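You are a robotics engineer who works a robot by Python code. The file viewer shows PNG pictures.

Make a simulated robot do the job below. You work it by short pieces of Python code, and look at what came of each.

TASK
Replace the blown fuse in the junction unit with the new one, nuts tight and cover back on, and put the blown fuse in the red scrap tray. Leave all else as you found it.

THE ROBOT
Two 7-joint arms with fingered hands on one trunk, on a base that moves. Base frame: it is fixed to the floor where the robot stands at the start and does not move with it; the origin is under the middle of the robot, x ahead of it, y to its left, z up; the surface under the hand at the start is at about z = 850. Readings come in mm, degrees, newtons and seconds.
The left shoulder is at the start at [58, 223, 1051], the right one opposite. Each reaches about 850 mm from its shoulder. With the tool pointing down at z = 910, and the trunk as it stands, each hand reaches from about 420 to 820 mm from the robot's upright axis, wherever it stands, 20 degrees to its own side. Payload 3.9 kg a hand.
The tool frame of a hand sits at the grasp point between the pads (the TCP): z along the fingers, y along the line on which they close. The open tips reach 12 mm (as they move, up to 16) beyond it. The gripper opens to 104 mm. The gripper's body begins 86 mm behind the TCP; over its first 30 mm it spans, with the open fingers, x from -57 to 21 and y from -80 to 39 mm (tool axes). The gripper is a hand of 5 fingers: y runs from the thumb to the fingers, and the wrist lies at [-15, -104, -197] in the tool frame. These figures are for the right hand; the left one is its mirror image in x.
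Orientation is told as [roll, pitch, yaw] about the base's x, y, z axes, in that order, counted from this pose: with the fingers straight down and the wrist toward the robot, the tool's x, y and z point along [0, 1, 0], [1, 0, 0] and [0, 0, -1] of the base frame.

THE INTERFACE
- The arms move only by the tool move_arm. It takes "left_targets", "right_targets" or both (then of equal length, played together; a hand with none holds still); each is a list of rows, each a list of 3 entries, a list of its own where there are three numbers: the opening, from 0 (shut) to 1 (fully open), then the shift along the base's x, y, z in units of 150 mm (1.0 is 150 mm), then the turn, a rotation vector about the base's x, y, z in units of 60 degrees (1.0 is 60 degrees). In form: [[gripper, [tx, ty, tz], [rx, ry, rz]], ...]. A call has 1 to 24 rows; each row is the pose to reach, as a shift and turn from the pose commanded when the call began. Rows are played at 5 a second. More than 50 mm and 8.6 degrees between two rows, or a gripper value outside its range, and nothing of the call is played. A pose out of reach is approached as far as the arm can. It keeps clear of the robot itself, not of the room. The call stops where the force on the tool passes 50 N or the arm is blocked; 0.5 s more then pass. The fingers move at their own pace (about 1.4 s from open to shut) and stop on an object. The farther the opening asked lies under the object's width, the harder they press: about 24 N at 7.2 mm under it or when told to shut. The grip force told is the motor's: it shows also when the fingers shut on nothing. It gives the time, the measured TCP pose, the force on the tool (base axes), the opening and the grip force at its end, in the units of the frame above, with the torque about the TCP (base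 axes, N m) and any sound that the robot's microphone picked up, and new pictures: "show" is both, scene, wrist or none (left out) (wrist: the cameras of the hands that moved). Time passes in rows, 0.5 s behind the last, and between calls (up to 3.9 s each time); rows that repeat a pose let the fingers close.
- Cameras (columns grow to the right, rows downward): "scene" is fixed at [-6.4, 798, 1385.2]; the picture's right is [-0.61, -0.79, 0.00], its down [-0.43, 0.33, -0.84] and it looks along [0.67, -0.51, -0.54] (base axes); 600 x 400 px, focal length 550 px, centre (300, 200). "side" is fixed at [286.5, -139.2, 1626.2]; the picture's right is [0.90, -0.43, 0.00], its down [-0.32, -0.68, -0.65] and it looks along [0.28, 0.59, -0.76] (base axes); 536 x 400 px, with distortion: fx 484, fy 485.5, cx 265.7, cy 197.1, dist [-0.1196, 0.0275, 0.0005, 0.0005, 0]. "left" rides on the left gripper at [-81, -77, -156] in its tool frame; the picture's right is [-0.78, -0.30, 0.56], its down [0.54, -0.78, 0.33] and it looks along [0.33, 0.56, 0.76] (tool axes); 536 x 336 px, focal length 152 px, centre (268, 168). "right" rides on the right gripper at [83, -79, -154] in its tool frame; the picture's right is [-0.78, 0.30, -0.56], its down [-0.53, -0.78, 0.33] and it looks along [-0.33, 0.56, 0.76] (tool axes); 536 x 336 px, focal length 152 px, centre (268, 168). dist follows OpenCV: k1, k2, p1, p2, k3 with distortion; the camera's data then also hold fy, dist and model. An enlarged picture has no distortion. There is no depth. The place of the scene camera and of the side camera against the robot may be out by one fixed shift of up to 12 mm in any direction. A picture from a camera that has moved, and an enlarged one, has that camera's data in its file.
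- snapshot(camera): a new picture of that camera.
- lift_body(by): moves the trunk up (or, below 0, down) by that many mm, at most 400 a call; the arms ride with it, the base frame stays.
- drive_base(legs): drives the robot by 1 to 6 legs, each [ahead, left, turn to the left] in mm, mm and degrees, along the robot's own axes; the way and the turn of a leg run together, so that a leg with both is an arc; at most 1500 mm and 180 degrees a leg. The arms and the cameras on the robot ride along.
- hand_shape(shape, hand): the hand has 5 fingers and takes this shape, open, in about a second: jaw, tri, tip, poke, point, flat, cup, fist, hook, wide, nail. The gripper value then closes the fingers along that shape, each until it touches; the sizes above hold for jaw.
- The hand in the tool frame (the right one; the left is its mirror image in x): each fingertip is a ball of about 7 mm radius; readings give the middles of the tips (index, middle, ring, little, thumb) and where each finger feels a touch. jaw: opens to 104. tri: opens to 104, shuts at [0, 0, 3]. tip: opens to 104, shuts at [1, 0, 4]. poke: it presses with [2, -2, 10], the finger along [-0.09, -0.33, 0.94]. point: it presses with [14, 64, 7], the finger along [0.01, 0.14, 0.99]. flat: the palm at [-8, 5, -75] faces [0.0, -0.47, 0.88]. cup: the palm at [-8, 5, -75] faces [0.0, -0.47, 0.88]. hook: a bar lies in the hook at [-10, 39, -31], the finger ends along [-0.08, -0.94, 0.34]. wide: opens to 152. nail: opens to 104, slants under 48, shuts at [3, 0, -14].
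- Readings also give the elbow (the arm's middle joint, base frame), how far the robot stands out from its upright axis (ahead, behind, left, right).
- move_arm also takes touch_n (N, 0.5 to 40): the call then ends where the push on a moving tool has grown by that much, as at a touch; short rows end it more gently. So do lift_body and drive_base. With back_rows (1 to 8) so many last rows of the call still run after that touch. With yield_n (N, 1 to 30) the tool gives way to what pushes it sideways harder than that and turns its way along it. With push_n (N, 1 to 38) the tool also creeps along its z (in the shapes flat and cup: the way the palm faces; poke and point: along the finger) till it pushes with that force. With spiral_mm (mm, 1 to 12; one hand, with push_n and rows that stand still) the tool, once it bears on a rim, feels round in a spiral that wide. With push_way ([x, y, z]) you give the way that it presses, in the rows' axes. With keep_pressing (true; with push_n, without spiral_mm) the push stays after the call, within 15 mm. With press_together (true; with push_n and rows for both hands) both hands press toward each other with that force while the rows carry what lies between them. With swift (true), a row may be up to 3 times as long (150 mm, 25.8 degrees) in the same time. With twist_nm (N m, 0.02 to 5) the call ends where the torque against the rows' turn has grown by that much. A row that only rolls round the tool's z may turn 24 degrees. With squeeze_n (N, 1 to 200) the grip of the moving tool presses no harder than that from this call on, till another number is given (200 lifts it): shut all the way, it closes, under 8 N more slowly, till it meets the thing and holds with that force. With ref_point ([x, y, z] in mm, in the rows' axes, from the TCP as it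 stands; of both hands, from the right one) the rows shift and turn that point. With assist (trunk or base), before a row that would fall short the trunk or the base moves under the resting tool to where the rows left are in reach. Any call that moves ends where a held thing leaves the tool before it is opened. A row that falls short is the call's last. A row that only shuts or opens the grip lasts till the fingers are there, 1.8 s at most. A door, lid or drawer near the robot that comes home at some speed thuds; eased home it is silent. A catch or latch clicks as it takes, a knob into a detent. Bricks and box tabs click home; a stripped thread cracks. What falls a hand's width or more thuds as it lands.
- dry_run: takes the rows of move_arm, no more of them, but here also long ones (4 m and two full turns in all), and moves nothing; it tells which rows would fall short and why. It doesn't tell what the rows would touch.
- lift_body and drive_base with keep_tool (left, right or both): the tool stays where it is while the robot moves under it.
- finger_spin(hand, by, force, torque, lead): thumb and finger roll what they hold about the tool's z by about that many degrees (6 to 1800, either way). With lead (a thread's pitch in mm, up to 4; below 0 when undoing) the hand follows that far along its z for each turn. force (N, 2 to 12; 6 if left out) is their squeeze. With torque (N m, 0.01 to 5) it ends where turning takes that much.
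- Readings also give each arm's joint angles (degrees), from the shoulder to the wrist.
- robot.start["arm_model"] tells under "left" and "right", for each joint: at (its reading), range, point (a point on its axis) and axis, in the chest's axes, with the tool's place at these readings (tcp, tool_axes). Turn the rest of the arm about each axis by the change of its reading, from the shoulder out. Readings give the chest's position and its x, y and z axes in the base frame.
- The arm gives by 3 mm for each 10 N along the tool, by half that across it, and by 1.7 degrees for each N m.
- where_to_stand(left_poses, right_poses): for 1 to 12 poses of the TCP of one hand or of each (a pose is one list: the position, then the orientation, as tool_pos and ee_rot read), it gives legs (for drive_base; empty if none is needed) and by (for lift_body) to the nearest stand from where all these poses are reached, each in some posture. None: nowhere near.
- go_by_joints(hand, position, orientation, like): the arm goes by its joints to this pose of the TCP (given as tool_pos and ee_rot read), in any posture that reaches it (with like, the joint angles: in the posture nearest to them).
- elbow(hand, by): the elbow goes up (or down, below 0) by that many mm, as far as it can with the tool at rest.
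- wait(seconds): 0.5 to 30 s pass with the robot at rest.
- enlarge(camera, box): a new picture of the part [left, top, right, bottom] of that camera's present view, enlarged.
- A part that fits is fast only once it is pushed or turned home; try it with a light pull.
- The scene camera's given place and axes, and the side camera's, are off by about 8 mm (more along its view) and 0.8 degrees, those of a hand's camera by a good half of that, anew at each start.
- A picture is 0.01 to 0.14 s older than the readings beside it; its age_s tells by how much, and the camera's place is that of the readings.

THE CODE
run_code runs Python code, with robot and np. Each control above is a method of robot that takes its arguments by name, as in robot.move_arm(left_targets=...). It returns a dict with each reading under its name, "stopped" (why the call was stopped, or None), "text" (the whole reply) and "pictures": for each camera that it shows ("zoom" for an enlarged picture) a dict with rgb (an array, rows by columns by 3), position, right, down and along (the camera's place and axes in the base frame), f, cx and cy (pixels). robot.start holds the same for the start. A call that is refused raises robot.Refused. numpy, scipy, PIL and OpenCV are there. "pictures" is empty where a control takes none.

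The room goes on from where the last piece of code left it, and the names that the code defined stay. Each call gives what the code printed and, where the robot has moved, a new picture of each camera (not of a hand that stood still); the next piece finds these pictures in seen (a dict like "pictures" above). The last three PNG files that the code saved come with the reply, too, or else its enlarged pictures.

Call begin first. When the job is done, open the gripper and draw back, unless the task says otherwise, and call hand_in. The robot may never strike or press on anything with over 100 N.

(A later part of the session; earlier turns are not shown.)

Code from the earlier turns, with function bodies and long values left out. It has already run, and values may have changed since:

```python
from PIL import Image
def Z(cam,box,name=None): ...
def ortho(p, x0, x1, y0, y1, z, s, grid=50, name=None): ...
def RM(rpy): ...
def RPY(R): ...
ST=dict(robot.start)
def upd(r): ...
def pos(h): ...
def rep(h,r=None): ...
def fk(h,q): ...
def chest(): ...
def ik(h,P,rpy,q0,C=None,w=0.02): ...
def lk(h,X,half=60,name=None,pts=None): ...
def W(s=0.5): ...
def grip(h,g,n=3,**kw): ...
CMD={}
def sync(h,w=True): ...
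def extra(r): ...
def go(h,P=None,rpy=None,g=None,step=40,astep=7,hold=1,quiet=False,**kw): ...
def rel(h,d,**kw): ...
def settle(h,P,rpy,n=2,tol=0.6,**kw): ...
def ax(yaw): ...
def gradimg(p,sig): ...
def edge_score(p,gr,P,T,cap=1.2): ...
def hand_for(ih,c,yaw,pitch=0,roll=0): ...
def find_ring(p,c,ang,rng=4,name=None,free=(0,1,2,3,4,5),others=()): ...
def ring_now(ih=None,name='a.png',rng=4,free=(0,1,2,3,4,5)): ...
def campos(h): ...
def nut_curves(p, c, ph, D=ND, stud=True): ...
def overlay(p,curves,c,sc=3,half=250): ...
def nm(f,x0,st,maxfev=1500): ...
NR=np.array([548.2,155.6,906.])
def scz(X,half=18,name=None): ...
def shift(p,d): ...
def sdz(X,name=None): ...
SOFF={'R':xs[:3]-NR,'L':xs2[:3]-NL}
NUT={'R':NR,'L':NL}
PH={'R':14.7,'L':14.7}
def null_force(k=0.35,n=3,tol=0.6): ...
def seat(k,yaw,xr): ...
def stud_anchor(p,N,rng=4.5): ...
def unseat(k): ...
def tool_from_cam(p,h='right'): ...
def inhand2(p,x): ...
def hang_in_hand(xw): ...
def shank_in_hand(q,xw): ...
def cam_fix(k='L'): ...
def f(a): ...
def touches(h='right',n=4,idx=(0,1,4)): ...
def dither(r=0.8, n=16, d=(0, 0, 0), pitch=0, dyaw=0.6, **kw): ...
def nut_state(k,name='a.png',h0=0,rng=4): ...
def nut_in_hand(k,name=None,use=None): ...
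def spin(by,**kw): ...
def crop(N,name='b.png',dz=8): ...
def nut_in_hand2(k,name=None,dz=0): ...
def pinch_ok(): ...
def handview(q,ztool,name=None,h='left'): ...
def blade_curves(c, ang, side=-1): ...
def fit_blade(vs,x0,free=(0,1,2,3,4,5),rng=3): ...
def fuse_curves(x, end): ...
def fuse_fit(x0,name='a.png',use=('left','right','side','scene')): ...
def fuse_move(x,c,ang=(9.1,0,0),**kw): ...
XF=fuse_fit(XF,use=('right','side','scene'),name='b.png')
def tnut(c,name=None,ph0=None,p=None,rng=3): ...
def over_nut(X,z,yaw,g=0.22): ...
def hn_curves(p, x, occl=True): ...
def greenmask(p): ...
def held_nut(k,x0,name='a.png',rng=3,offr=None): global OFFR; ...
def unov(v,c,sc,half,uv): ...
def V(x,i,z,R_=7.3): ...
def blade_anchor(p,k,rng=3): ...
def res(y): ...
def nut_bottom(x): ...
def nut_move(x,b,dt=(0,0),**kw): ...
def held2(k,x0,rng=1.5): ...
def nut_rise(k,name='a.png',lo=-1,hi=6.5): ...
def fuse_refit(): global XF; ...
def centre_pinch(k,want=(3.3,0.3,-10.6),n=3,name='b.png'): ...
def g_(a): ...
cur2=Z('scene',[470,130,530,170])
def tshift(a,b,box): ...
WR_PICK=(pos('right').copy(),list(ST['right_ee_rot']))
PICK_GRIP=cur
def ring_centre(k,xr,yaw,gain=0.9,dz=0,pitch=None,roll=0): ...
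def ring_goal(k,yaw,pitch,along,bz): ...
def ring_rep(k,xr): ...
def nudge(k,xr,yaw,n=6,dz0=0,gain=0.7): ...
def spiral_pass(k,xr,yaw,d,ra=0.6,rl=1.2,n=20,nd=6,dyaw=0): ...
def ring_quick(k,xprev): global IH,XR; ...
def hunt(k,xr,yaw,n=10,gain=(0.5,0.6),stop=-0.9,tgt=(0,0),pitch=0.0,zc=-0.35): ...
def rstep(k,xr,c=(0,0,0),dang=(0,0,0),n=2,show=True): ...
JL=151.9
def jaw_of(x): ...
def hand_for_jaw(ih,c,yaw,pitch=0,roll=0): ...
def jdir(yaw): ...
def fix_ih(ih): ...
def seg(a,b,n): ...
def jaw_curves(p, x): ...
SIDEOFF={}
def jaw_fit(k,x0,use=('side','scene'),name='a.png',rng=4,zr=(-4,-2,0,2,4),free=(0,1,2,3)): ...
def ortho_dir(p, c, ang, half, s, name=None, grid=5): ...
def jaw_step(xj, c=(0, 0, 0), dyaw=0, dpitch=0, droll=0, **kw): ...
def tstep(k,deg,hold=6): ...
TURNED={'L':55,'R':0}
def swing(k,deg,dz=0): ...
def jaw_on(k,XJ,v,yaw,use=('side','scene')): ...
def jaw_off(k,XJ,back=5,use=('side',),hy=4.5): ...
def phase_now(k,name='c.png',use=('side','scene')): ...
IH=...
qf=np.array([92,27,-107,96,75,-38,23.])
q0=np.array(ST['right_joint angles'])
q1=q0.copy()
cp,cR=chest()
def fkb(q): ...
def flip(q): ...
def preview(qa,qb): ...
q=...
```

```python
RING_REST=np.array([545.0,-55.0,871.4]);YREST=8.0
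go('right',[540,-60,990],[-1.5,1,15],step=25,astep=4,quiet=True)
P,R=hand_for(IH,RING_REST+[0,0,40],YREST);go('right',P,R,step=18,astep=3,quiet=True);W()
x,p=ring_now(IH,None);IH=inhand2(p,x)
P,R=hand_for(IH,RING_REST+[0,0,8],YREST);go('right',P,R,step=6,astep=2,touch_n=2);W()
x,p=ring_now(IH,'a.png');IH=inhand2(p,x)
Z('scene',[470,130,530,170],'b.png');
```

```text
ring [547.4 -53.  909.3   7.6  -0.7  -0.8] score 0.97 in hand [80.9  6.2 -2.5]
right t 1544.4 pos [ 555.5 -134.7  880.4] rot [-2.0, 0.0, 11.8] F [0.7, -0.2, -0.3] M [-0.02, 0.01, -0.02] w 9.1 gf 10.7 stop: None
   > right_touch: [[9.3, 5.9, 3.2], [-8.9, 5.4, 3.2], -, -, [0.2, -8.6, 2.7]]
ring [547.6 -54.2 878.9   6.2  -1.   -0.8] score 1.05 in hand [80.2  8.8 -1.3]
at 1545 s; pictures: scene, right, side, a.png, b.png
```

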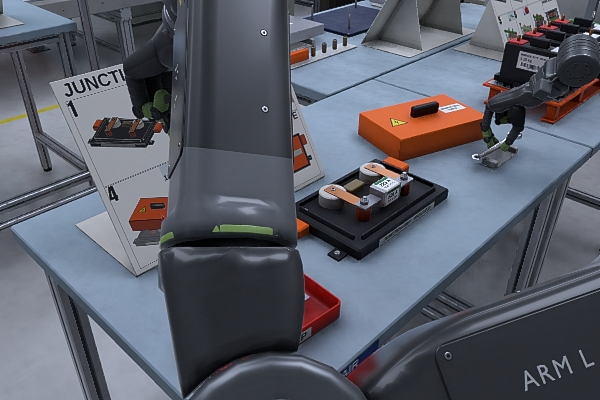

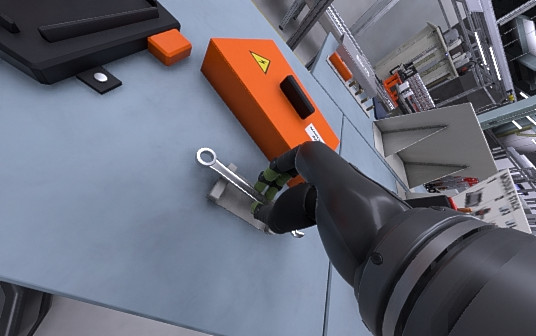

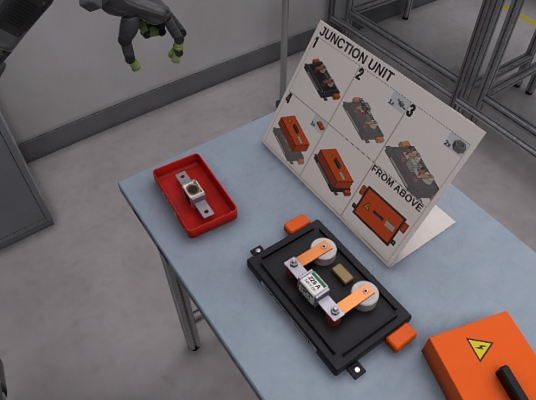

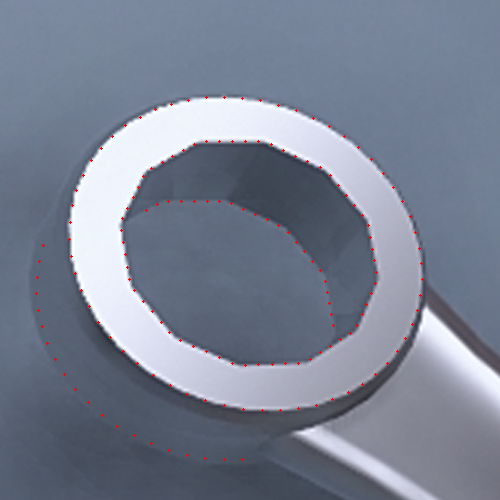

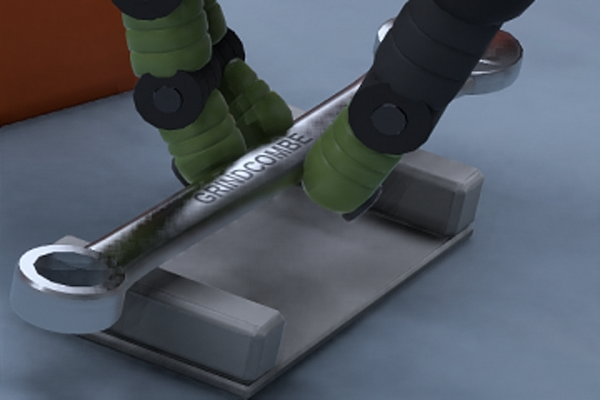

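```python
def lay_wrench():
    P0=CMD['right'][0];dz=871.3-pos('right')[2]
    r=go('right',P0+[-1.0,-0.5,dz],RM([-1,0,ST['right_ee_rot'][2]]),step=1.2,astep=1,touch_n=1.5,hold=3);W()
    a=Z('scene',[470,130,530,170])
    Image.fromarray(np.hstack([PICK_GRIP['rgb'],a['rgb']])).save('a.png')
    return r
r=lay_wrench();touches(n=1);print(pos('right'))
```

```text
right t 1547.6 pos [ 555.1 -134.8  872. ] rot [-1.4, 0.1, 11.8] F [-0.1, 0.5, -0.3] M [0.0, 0.01, -0.02] w 9.0 gf 11.5 stop: stopped in row 11 (right hand): the force on the tool changed by as much as was asked; the commanded pose now lies on the row's line, as far along as the tool got
   > left_mean force: [0.29, 0.13, -0.52]
   > right_mean force: [0.1, 0.32, 0.78]
   > right_touch: [[9.6, 5.5, 3.6], [-8.2, 4.8, 3.8], -, -, [-0.1, -8.2, 3.4]]
   > stopped in row 11 (right hand): the force on the tool changed by as much as was asked; the commanded pose now lies on the row's line, as far along as the tool got
touch [[8.9, 5.6, 4.3], [-7.7, 5.1, 2.8], [-0.2, -8.5, 3.1]] F [ 0.1  0.3 -0.4] w 9.5 gf 11.2
[ 555.1 -135.   872. ]
at 1549 s; pictures: scene, right, side, a.png
```

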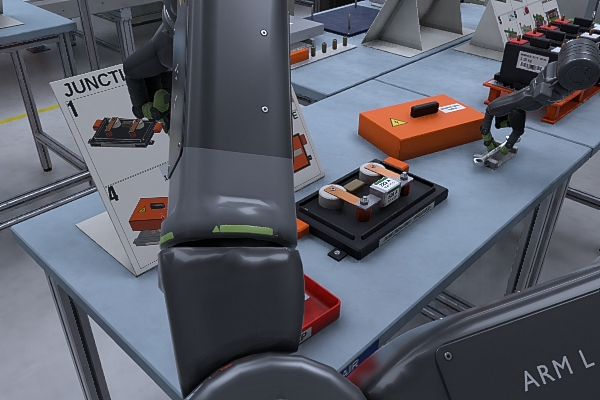

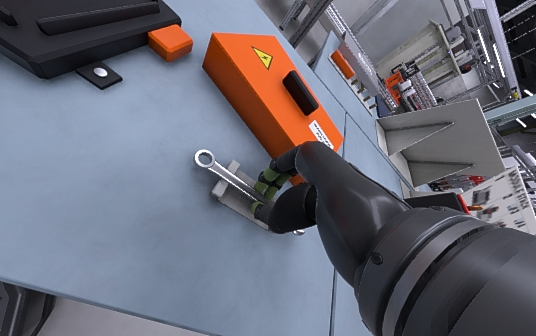

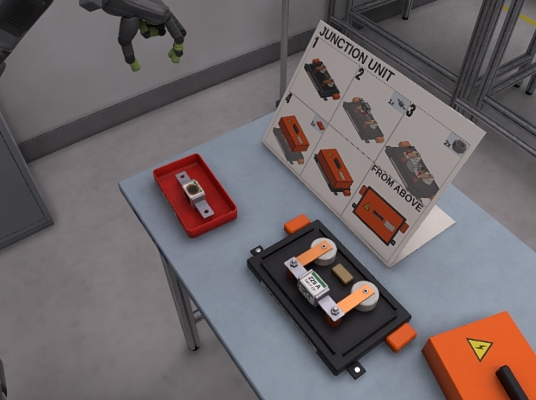

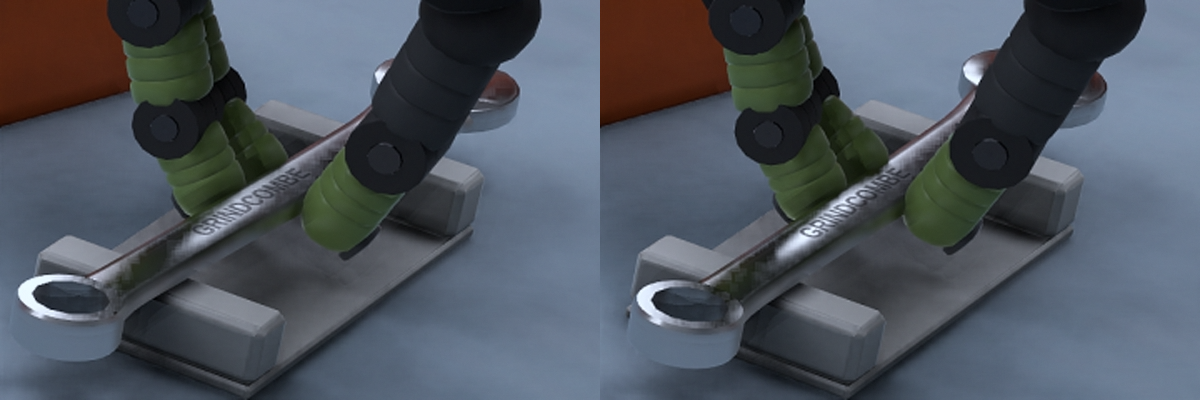

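```python
grip('right',0.22,n=4)
rel('right',[0,0,30],step=5,touch_n=2,quiet=True)
Z('scene',[470,130,530,170],'a.png')
go('right',[540,-60,1000],[0,0,15],step=25,astep=4,quiet=True)
go('right',[520,60,1080],[0,0,42],step=25,astep=4,quiet=True)
qa=np.array([100,42,-90,98,-95,20,-155.]);P_,R_,e=fkb(qa);print(P_,RPY(R_))
try:
    r=upd(robot.go_by_joints(hand='right',position=P_.tolist(),orientation=RPY(R_).tolist(),like=qa.tolist()));rep('right');extra(r);sync('right')
    print(ST['right_joint angles'],ST['right_elbow'])
except Exception as ex: print('refused',ex)
```

```text
right t 1550.3 pos [ 555.2 -135.   872. ] rot [-1.4, 0.1, 11.8] F [0.1, -0.1, 0.3] M [-0.01, 0.03, -0.01] w 23.3 gf 0.0 stop: None
   > left_mean force: [-0.05, 0.12, 0.1]
   > right_mean force: [0.06, -0.14, 0.19]
[ 564.5  179.9 1170.4] [ 15.3 -36.8  39.5]
right t 1558.0 pos [ 564.   180.1 1169.5] rot [15.1, -36.8, 39.7] F [0.4, -0.1, 0.4] M [0.01, -0.01, 0.0] w 23.2 gf 0.0 stop: None
[96.6, 42.1, -85.7, 98.2, -96.3, 22.3, -156.1] [274.3, -234.2, 1219.6]
at 1558 s; pictures: scene, right, side, a.png
```

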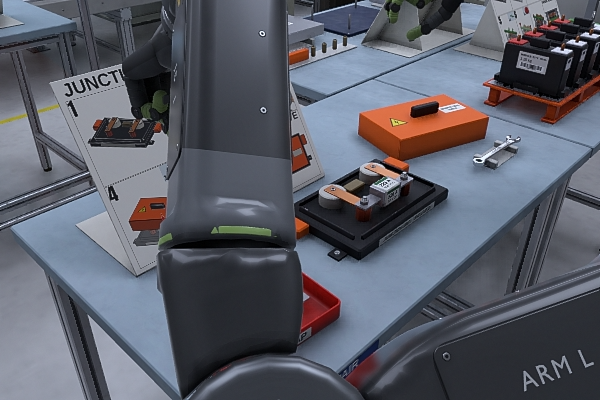

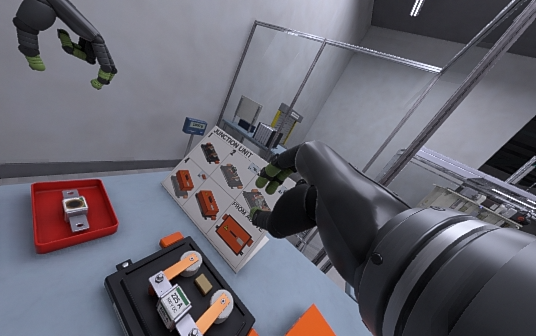

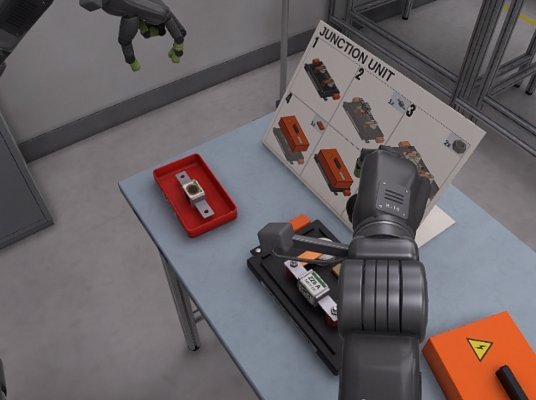

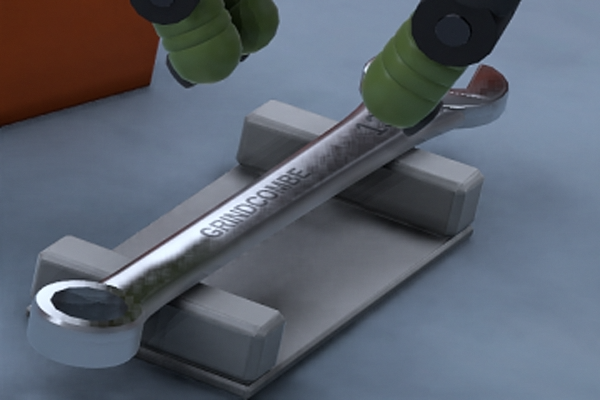

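```python
qb=flip(ST['right_joint angles']);print(qb)
try:
    r=upd(robot.go_by_joints(hand='right',position=pos('right').tolist(),orientation=list(ST['right_ee_rot']),like=qb.tolist()));rep('right');extra(r);sync('right')
    print(ST['right_joint angles'],ST['right_elbow'])
except Exception as ex: print('refused',ex)
```

```text
[ 96.6  42.1 -85.7  98.2  83.7 -22.3  23.9]
right t 1563.3 pos [ 564.6  180.5 1168.3] rot [15.3, -36.9, 39.6] F [-0.1, 0.6, 0.6] M [0.01, -0.01, 0.03] w 23.2 gf 0.1 stop: None
[92.7, 41.9, -80.8, 98.3, 81.9, -24.9, 23.2] [273.3, -234.6, 1202.2]
at 1564 s; pictures: scene, side
```

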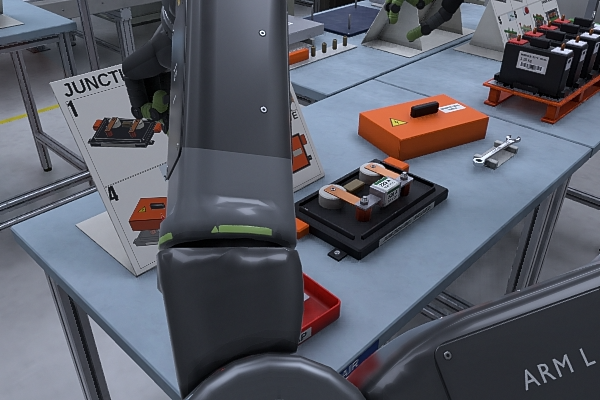

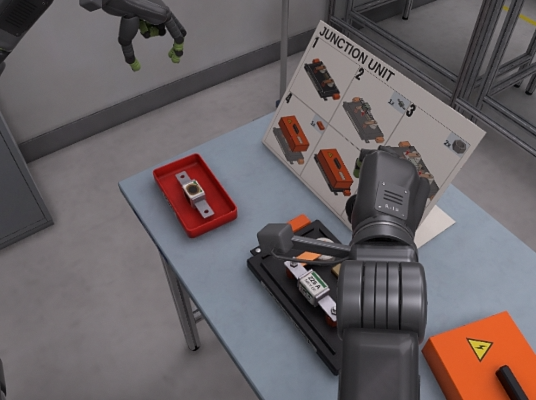

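```python
go('right',[510,120,1040],[0,0,50],step=25,astep=5);print(ST['right_joint angles'])
def tcp_R(wyaw,z,off=0): return np.r_[(NR+71*ax(wyaw)[0]-off*jdir(wyaw))[:2],z]
for wy in(90,120,149.3):
    r=go('right',tcp_R(wy,960,18),[0,0,wy+4.3],step=20,astep=5);print(ST['right_joint angles'],ST['right_elbow'])
    if wy==120: sdz(NR+[0,0,8],'a.png')
sdz(NR+[0,0,8],'b.png');scz(NR+[0,0,8],name='c.png');
```

```text
right t 1565.8 pos [ 510.4  120.9 1038.8] rot [0.0, 0.1, 50.2] F [-0.1, 0.5, 0.1] M [0.03, -0.01, -0.02] w 23.2 gf 0.0 stop: None
[99.7, 38.8, -92.8, 98.4, 89.9, -54.9, 11.4]
right t 1568.2 pos [458.3 149.4 960.4] rot [-0.3, 0.2, 94.4] F [-0.1, 0.2, -0.4] M [0.01, 0.02, 0.01] w 23.2 gf 0.2 stop: None
[85.8, 34.1, -87.4, 91.5, 109.4, -60.7, -43.7] [299.4, -197.3, 1164.4]
right t 1569.9 pos [472.2 107.7 960.4] rot [-0.1, 0.0, 124.4] F [0.0, 0.0, 0.1] M [-0.02, 0.0, 0.01] w 23.2 gf 0.0 stop: None
[83.6, 28.5, -83.0, 73.5, 118.9, -84.7, -81.4] [311.7, -169.2, 1153.5]
right t 1571.5 pos [506.3  78.8 960.7] rot [-0.2, -0.2, 153.8] F [-0.5, 0.8, -0.1] M [0.01, 0.0, -0.02] w 23.2 gf 0.0 stop: None
[86.1, 15.8, -84.9, 47.9, 116.5, -107.7, -116.9] [337.5, -100.5, 1164.4]
at 1572 s; pictures: scene, right, side, a.png, b.png, c.png
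```

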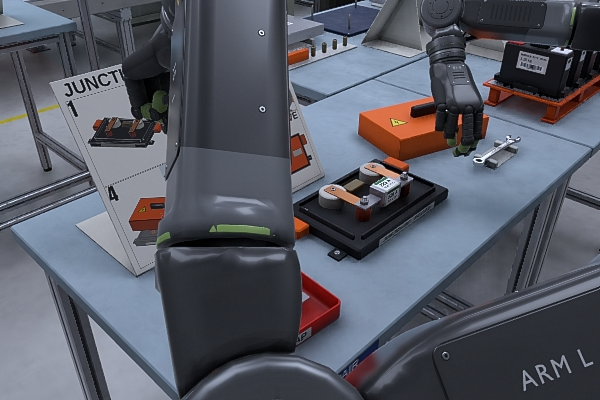

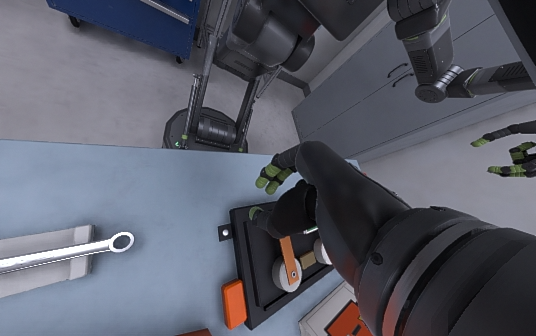

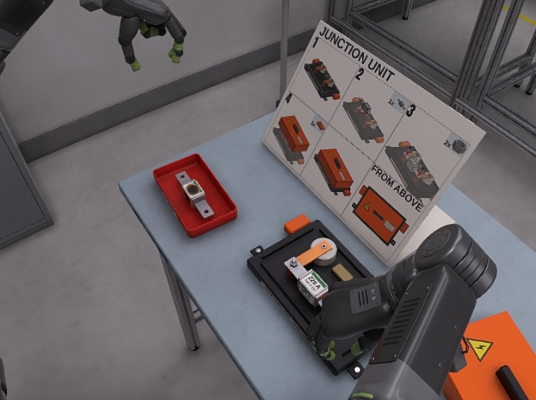

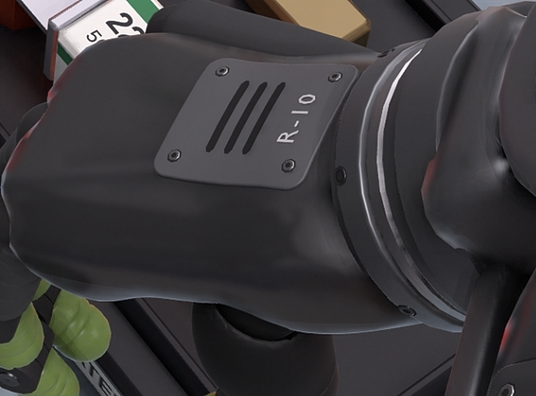

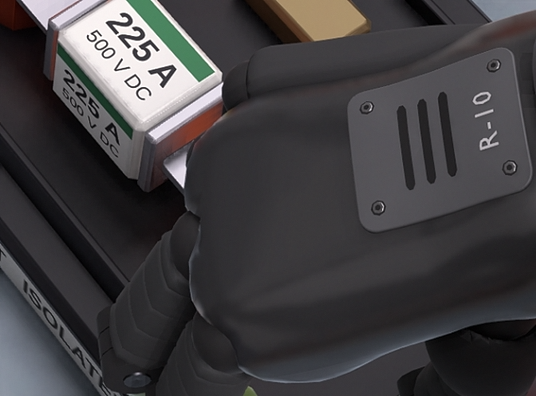

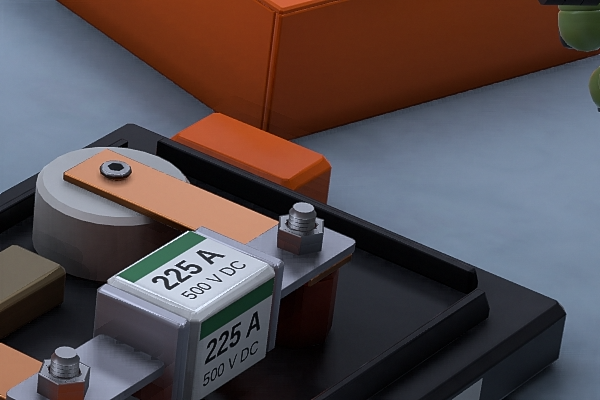

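```python
go('right',[500,60,1000],[0,0,80],step=20,astep=6,quiet=True)
go('right',[540,-110,980],[0,0,10],step=20,astep=6,quiet=True)
go('right',[556,-134,930],[0,0,9],g=0.2,step=15,quiet=True);W();print(ST['right_joint angles'])
go('left',[540,450,1130],[0,0,-10],step=25);W();print(ST['left_elbow'])
p=lk('right',[544,-55,871.4],half=14);xw,s=find_ring(p,[544,-55,871.4],[9.5,0,0],4,None,free=(0,1,3));print(xw,s)
q=lk('right',[552,-100,868],half=70);ortho(q,520,590,-190,-35,868,5,10,'c.png')
lk('left',NR,half=25,name='a.png');scz(NR+[0,0,8],name='b.png');
```

```text
[90.4, 61.4, -99.0, 93.9, 69.6, -47.0, 32.5]
left t 1582.9 pos [ 541.8  449.6 1127.4] rot [0.1, -0.1, -10.3] F [0.4, -0.6, 0.9] M [-0.02, 0.01, 0.01] w 52.4 gf 0.1 stop: None
[261.9, 626.7, 1128.7]
[542.9 -56.1 871.4   8.1   0.    0. ] 0.9987197854998101
at 1583 s; pictures: scene, right, left, side, c.png, a.png, b.png
```

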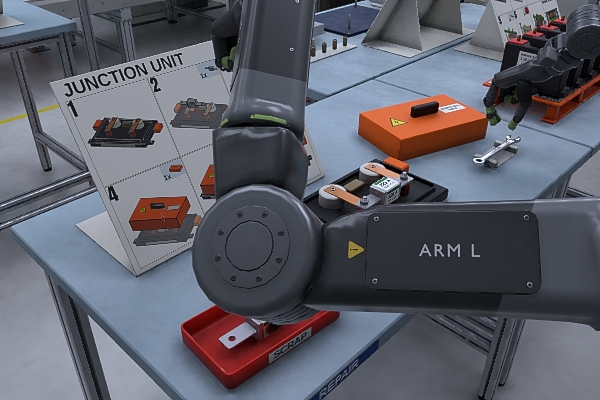

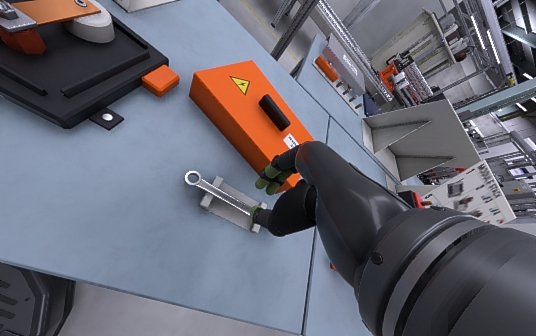

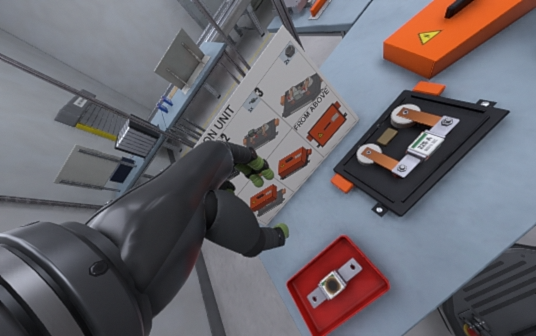

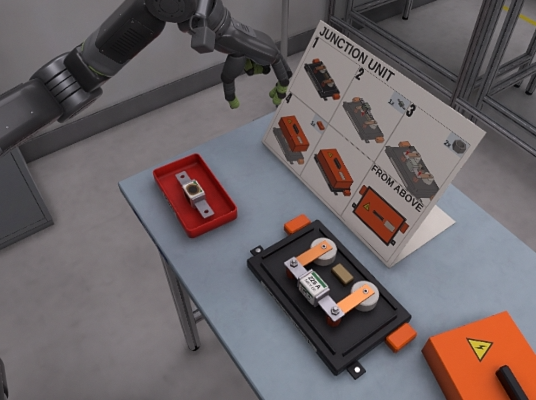

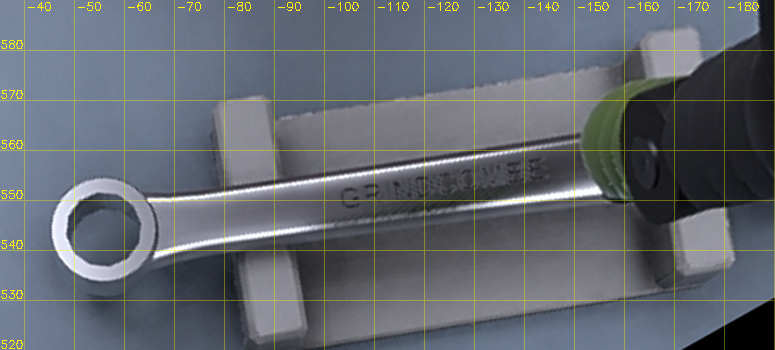

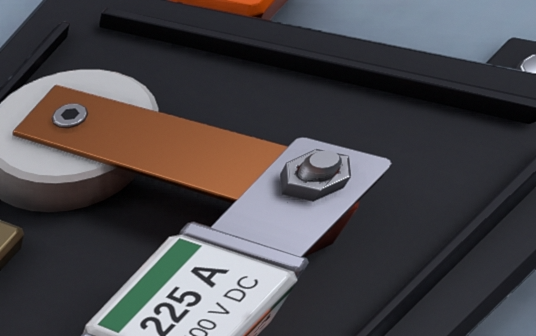

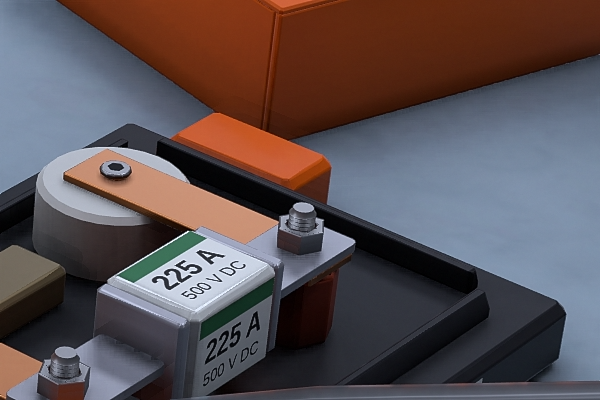

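```python
YW=8.3;ex,ey=ax(YW)
WP=np.r_[(np.array([543.2,-56.0,0])-80*ex)[:2],871.6];print(WP)
settle('right',WP+[0,0,14],[0,0,YW],step=12,touch_n=3)
settle('right',WP,[0,0,YW],step=3,touch_n=2,n=2,tol=0.8)
def wr_check():
    p=lk('right',[543,-56,871.4],half=14);xw2,s=find_ring(p,[543,-56,871.4],[YW,0,0],3,None,free=(0,1,3));print(xw2,s,inhand2(p,xw2)[0],pos('right'))
    c=Z('scene',[470,130,530,170])
    print('finger',tshift(cur2,c,(100,80,220,210)),'thumb',tshift(cur2,c,(320,120,440,260)))
    Image.fromarray(np.hstack([cur2['rgb'],c['rgb']])).save('a.png')
wr_check();print(ST['right_joint angles'])
```

```text
[ 554.7 -135.2  871.6]
right t 1587.5 pos [ 555.1 -135.   886.2] rot [-0.4, -0.2, 8.1] F [0.3, -0.7, 0.1] M [0.02, 0.04, 0.0] w 18.5 gf 0.1 stop: None
right t 1590.9 pos [ 554.9 -134.7  872.1] rot [0.1, 0.2, 8.1] F [0.7, -0.1, -0.2] M [0.01, 0.01, 0.02] w 18.5 gf 0.0 stop: None
[544.3 -55.6 871.4   8.6   0.    0. ] 0.9718173760050128 [81.6 -0.5  0.7] [ 554.9 -134.7  872.1]
finger (1, 1, 0.92) thumb (-2, 0, 0.93)
[83.2, 59.4, -99.8, 90.7, 63.4, -40.9, 36.8]
at 1591 s; pictures: scene, right, side, a.png
```

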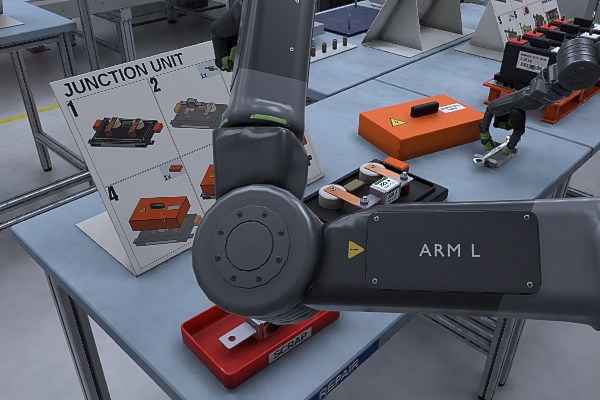

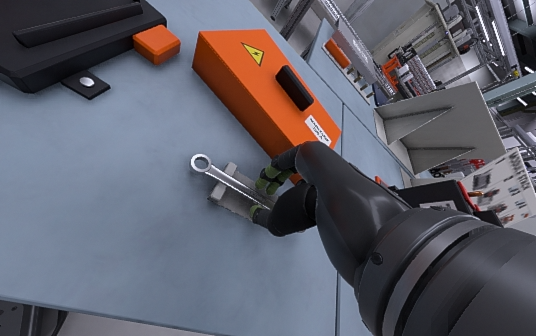

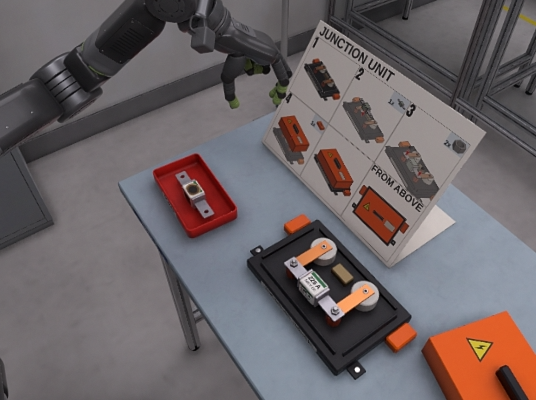

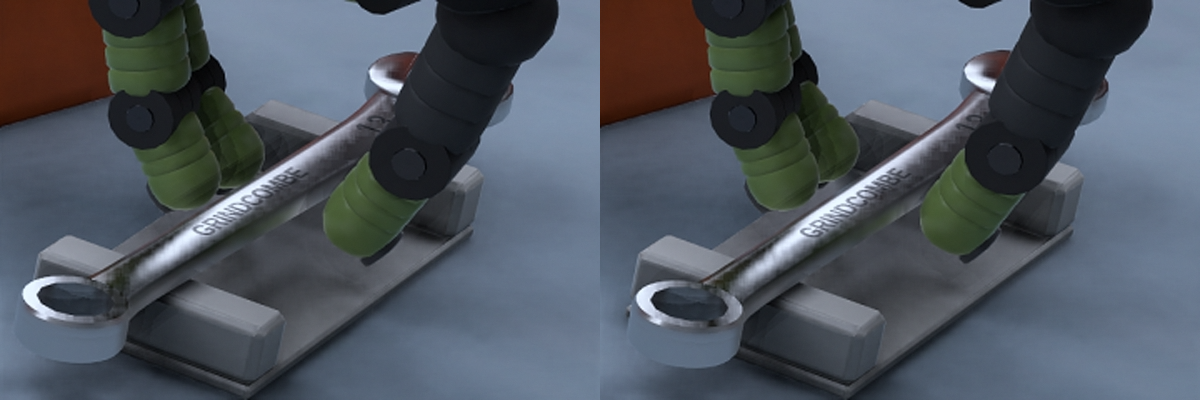

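```python
grip('right',0.0,n=5,squeeze_n=5);touches(n=1)
p=lk('right',[544,-55,871.4],half=14);xw,s=find_ring(p,[544,-55,871.4],[YW,0,0],4,None);IH=inhand2(p,xw);print(xw,s,IH[0])
if abs(xw[5])<5 and s>0.7:
    grip('right',0.0,n=3,squeeze_n=8)
    rel('right',[0,0,6],step=2,quiet=True);W()
    x,p=ring_now(IH,None,rng=6)
    if abs(x[5])<6:
        rel('right',[0,0,70],step=10,quiet=True);W()
        grip('right',0.0,n=3,squeeze_n=11);touches(n=1)
        x,p=ring_now(IH,'a.png',rng=7);IH=inhand2(p,x);print(IH[0])
```

```text
right t 1593.3 pos [ 554.5 -134.3  872.1] rot [0.0, 0.2, 8.1] F [0.4, 0.0, 0.4] M [0.02, 0.01, 0.01] w 6.6 gf 4.8 stop: None
   > left_mean force: [-0.04, -0.04, -0.12]
   > right_mean force: [-0.12, -0.02, 0.16]
   > right_touch: [[9.0, 5.6, 4.8], [-9.4, 6.6, 2.7], -, -, [1.0, -7.4, 4.1]]
touch [[9.3, 5.9, 5.2], [-8.5, 7.6, 3.0], [1.0, -7.1, 3.8]] F [-0.1 -0.3 -0.4] w 6.6 gf 5.0
[540.7 -55.4 871.7  12.4  -0.3   1. ] 1.0177782974149863 [81.  -4.1  0.7]
right t 1594.7 pos [ 555.1 -135.7  872. ] rot [0.0, 0.2, 8.1] F [-0.1, 0.6, -0.6] M [0.04, -0.02, -0.03] w 7.6 gf 8.3 stop: None
   > left_mean force: [0.22, 0.1, 0.01]
   > right_mean force: [0.13, 0.05, 0.21]
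   > right_touch: [[8.5, 6.2, 4.1], [-9.1, 7.2, 2.8], -, -, [1.4, -6.3, 2.7]]
ring [542.6 -54.7 876.2  10.8  -1.9   2.9] score 1.13 in hand [81.  -0.7  3.3]
right t 1599.3 pos [ 556.  -133.3  948.4] rot [0.0, 0.2, 8.1] F [0.9, -0.6, -0.2] M [0.0, 0.0, -0.01] w 6.7 gf 10.7 stop: None
   > left_mean force: [-0.04, -0.35, -0.2]
   > right_mean force: [-0.03, 0.03, -0.78]
   > right_touch: [[7.5, 6.4, 5.3], [-9.0, 5.5, 2.5], -, -, [0.7, -6.5, 3.5]]
touch [[8.1, 5.6, 3.5], [-9.5, 7.2, 2.6], [1.7, -6.6, 4.1]] F [-0.3 -0.2 -0.4] w 6.7 gf 10.9
ring [543.7 -54.  947.8   9.8  -1.3   1.7] score 1.01 in hand [80.2 -1.   0.6]
[80.9 -1.7  1.7]
at 1600 s; pictures: scene, right, side, a.png
```

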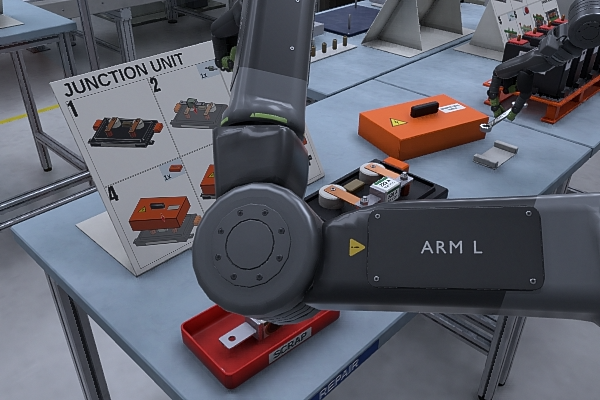

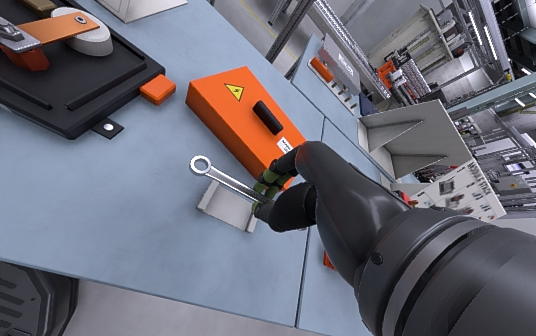

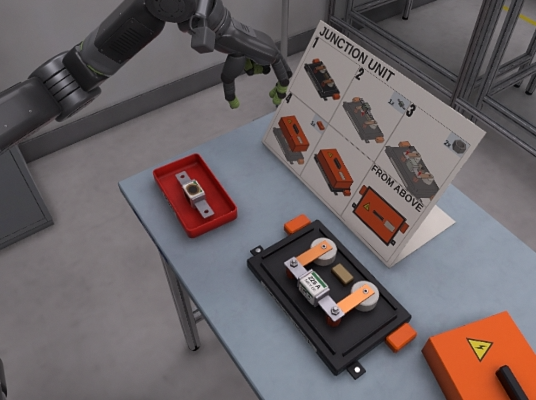

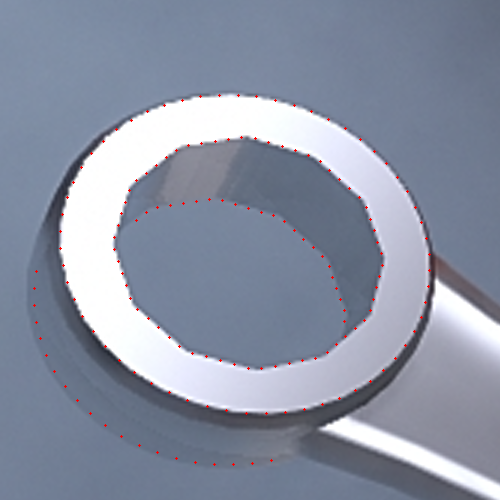

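```python
def left_view(k):
    N=NUT[k];p=lk('left',N+[0,0,4],half=18);off,s=stud_anchor(p,N,4.0);return shift(p,off)
def jaw_fit(k,x0,use=('left','scene'),name='a.png',rng=4,zr=(-4,-2,0,2,4),free=(0,1,2,3)):
    N=NUT[k];vs=[]
    if 'side' in use: vs.append(shift(sdz(N+[0,0,8]),SIDEOFF[k]))
    if 'left' in use: vs.append(left_view(k))
    if 'scene' in use: vs.append(shift(scz(N+[0,0,8]),SOFF[k]))
    x=np.array(x0,float);free=list(free)
    for sig in(2.0,1.0):
        grs=[gradimg(v,sig) for v in vs]
        def sc(x):
            t=0
            for v,g in zip(vs,grs):
                P,T,w=jaw_curves(v,x);t+=(edge_score(v,g,P,T)*w).sum()/w.sum()
            return t
        if sig>1.5:
            cs=[jaw_curves(v,x) for v in vs];g=np.arange(-rng,rng+.1,1.)
            ds=sorted((np.array([a,b,c]) for a in g for b in g for c in zr),key=lambda d:sum((edge_score(v,gr,P+d,T)*w).sum()/w.sum() for v,gr,(P,T,w) in zip(vs,grs,cs)))[-3:]
            c=[x+np.r_[d,0,0,0] for d in ds]
        else: c=[x]
        best=None
        for y0 in c:
            def f(y):
                z=y0.copy();z[free]=y;return -sc(z)
            r=nm(f,y0[free],np.array([.5,.5,.5,1,1,1])[free],400)
            if best is None or r.fun<best[0]: z=y0.copy();z[free]=r.x;best=(r.fun,z)
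        x=best[1]
    d=x[:3]-N;j=jdir(x[3]);v=np.array([d@j,d@np.cross([0,0,1],j),d[2]])
    print('jaw-nut along %.2f lat %.2f z %.2f  yaw %.1f sc %.2f'%(*v,x[3],-best[0]/len(vs)))
    if name: Image.fromarray(np.hstack([overlay(w_,[jaw_curves(w_,x),nut_curves(w_,N,PH[k])],(x[:3]+N)/2,3,280) for w_ in vs])).save(name)
    return x,v
yawR=149.3
go('right',[530,-40,990],[0,0,30],step=20,astep=4,quiet=True)
go('right',[490,60,990],[0,0,100],step=20,astep=4,quiet=True)
P,R=hand_for_jaw(IH,NR-19*jdir(yawR)+[0,0,55],yawR);print(P,RPY(R))
go('right',P,R,step=15,astep=4);W()
x,p=ring_now(IH,None,rng=6);IH=inhand2(p,x)
P,R=hand_for_jaw(IH,NR-19*jdir(yawR)+[0,0,16],yawR)
go('right',P,R,step=8,astep=2,touch_n=3);W();print(ST['right_joint angles'])
x,p=ring_now(IH,None,rng=5);IH=inhand2(p,x);J,jy=jaw_of(x);print(J-NR)
XJ,v=jaw_fit('R',np.r_[J,yawR,0,0],free=(0,1,2),rng=6)
yw_=np.degrees(np.arctan2(*(x[:2]-XJ[:2])[::-1]))%360-90;pt_=np.degrees((x[2]-4.7-XJ[2])/JL);print('yaw',yw_,'pitch',pt_)
```

```text
[507.4  75.9 965.4] [  1.4  -1.4 147.6]
right t 1609.6 pos [507.9  77.9 967.6] rot [1.7, -1.1, 148.0] F [-0.3, -0.1, -1.1] M [0.03, 0.0, 0.03] w 7.5 gf 11.6 stop: None
   > right_touch: [[8.0, 6.0, 4.5], [-9.2, 7.2, 3.1], -, -, [0.3, -6.6, 2.7]]
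ring [ 469.7    6.2  968.4 -208.9    0.8    1.4] score 0.70 in hand [80.6 -6.   1.2]
right t 1612.1 pos [506.2  77.1 927.1] rot [0.9, -2.3, 146.0] F [0.2, -0.2, -0.5] M [-0.03, 0.03, 0.01] w 6.3 gf 10.6 stop: None
   > right_touch: [[7.4, 5.5, 3.9], [-8.6, 6.2, 3.4], -, -, [1.1, -6.7, 3.8]]
[81.8, 15.7, -83.8, 44.9, 116.0, -104.0, -113.5]
ring [ 464.9    7.1  926.9 -210.1   -0.4   -0.8] score 0.71 in hand [81.1 -4.8  1.5]
[ -7.3 -17.   17.2]
jaw-nut along -14.43 lat 8.63 z 20.43  yaw 149.3 sc 0.91
yaw 152.54287328220602 pitch -1.581834358991981
at 1613 s; pictures: scene, right, side, a.png
```

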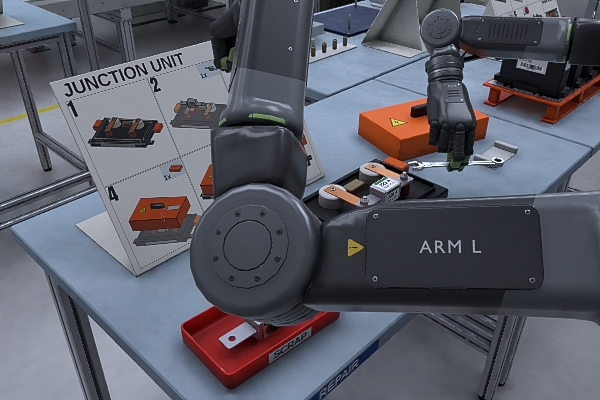

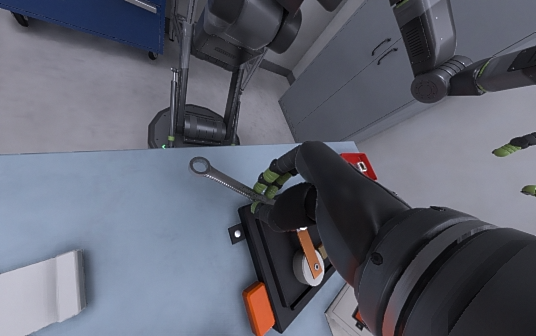

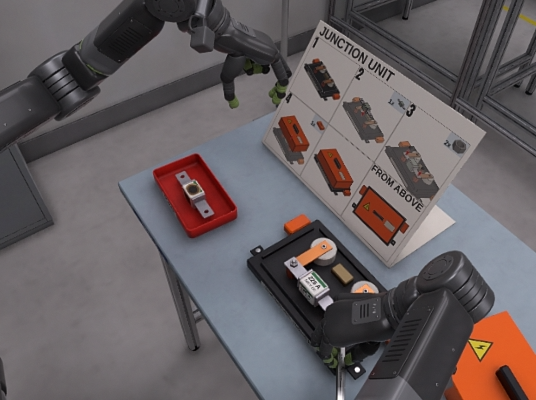

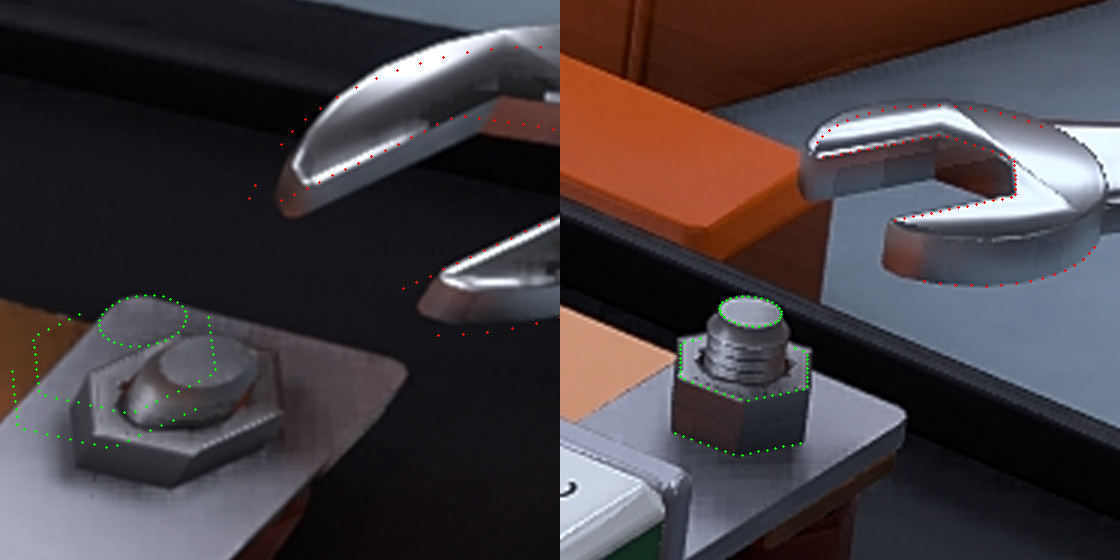

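```python
LOFF=np.zeros(3)
def left_view(k,rng=2.5,wn=1.0):
    global LOFF
    N=NUT[k];p=lk('left',N+[0,0,4],half=18);gr=gradimg(p,1.3)
    P1,T1,w1=nut_curves(p,N,PH[k]);w1=w1*np.r_[np.full(96,wn),np.full(30,2.0)]
    P2,T2,w2=fuse_curves(XF,1 if k=='L' else -1);w2=w2.copy();w2[:36]=0
    P=np.vstack([P1,P2]);T=np.vstack([T1,T2]);w=np.r_[w1,w2]
    sc=lambda d:(edge_score(p,gr,P+[d[0],d[1],0],T)*w).sum()/w.sum()
    g=np.arange(-rng,rng+.01,.3);d=max((LOFF[:2]+[a,b] for a in g for b in g),key=sc)
    r=nm(lambda d:-sc(d),d,[.1,.1]);LOFF=np.r_[r.x,0];return shift(p,LOFF)
left_view('R',rng=6);print(LOFF)
XJ,v=jaw_fit('R',np.r_[J,yawR,0,0],free=(0,1,2),rng=6)
yw_=np.degrees(np.arctan2(*(x[:2]-XJ[:2])[::-1]))%360-90;pt_=np.degrees((x[2]-4.7-XJ[2])/JL);print('yaw',yw_,'pitch',pt_)
```

```text
[-5.  -0.1  0. ]
jaw-nut along -20.83 lat -0.64 z 14.43  yaw 149.3 sc 1.02
yaw 148.5794980867571 pitch 0.682082908434264
at 1613 s; pictures: a.png
```

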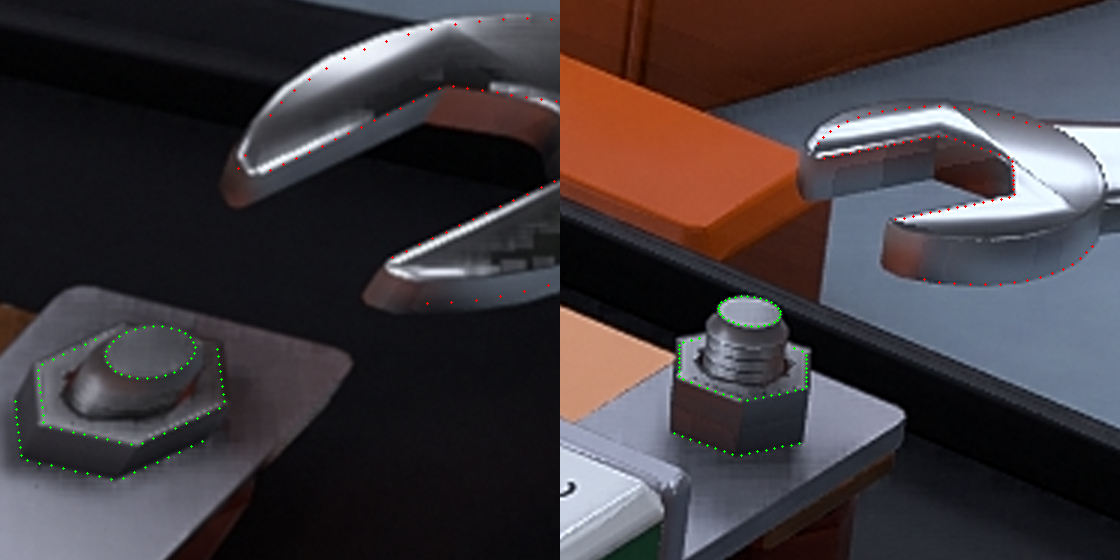

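```python
XJ[3]=149.0;XJ[4]=0.5
xg=jaw_step(XJ,(2.3,0.5,-10.5),dyaw=0.3,touch_n=2)
XJ,v=jaw_fit('R',xg,free=(0,1,2),name='c.png')
if abs(v[1])<3.5 and -21<v[0]<-15.5:
    XJ,v=jaw_on('R',XJ,v,yawR,use=('left','scene'));touches(n=1)
```

```text
F along 0.3 lat -0.1 z -0.7 TCP [509.4  78.2 915.8] w 6.0
jaw-nut along -18.81 lat -1.92 z 3.33  yaw 149.3 sc 1.05
F along 0.1 lat 0.2 z -0.7 TCP [507.5  80.  908.6] w 6.0
jaw-nut along -17.99 lat -0.70 z -4.02  yaw 149.3 sc 1.06
F along -0.3 lat 0.3 z -0.7 TCP [510.4  88.2 908.4] w 7.1
jaw-nut along -10.75 lat -0.37 z -3.80  yaw 149.3 sc 1.00
F along -1.8 lat -0.1 z -0.9 TCP [510.5  97.4 908.2] w 5.9
jaw-nut along -0.88 lat 0.65 z -2.95  yaw 149.3 sc 0.94
touch [[9.2, 5.5, 4.8], [-8.7, 7.0, 2.6], [1.1, -6.9, 5.0]] F [-1.6 -2.3 -0.9] w 5.9 gf 11.2
at 1625 s; pictures: scene, right, side, c.png, b.png, a.png
```

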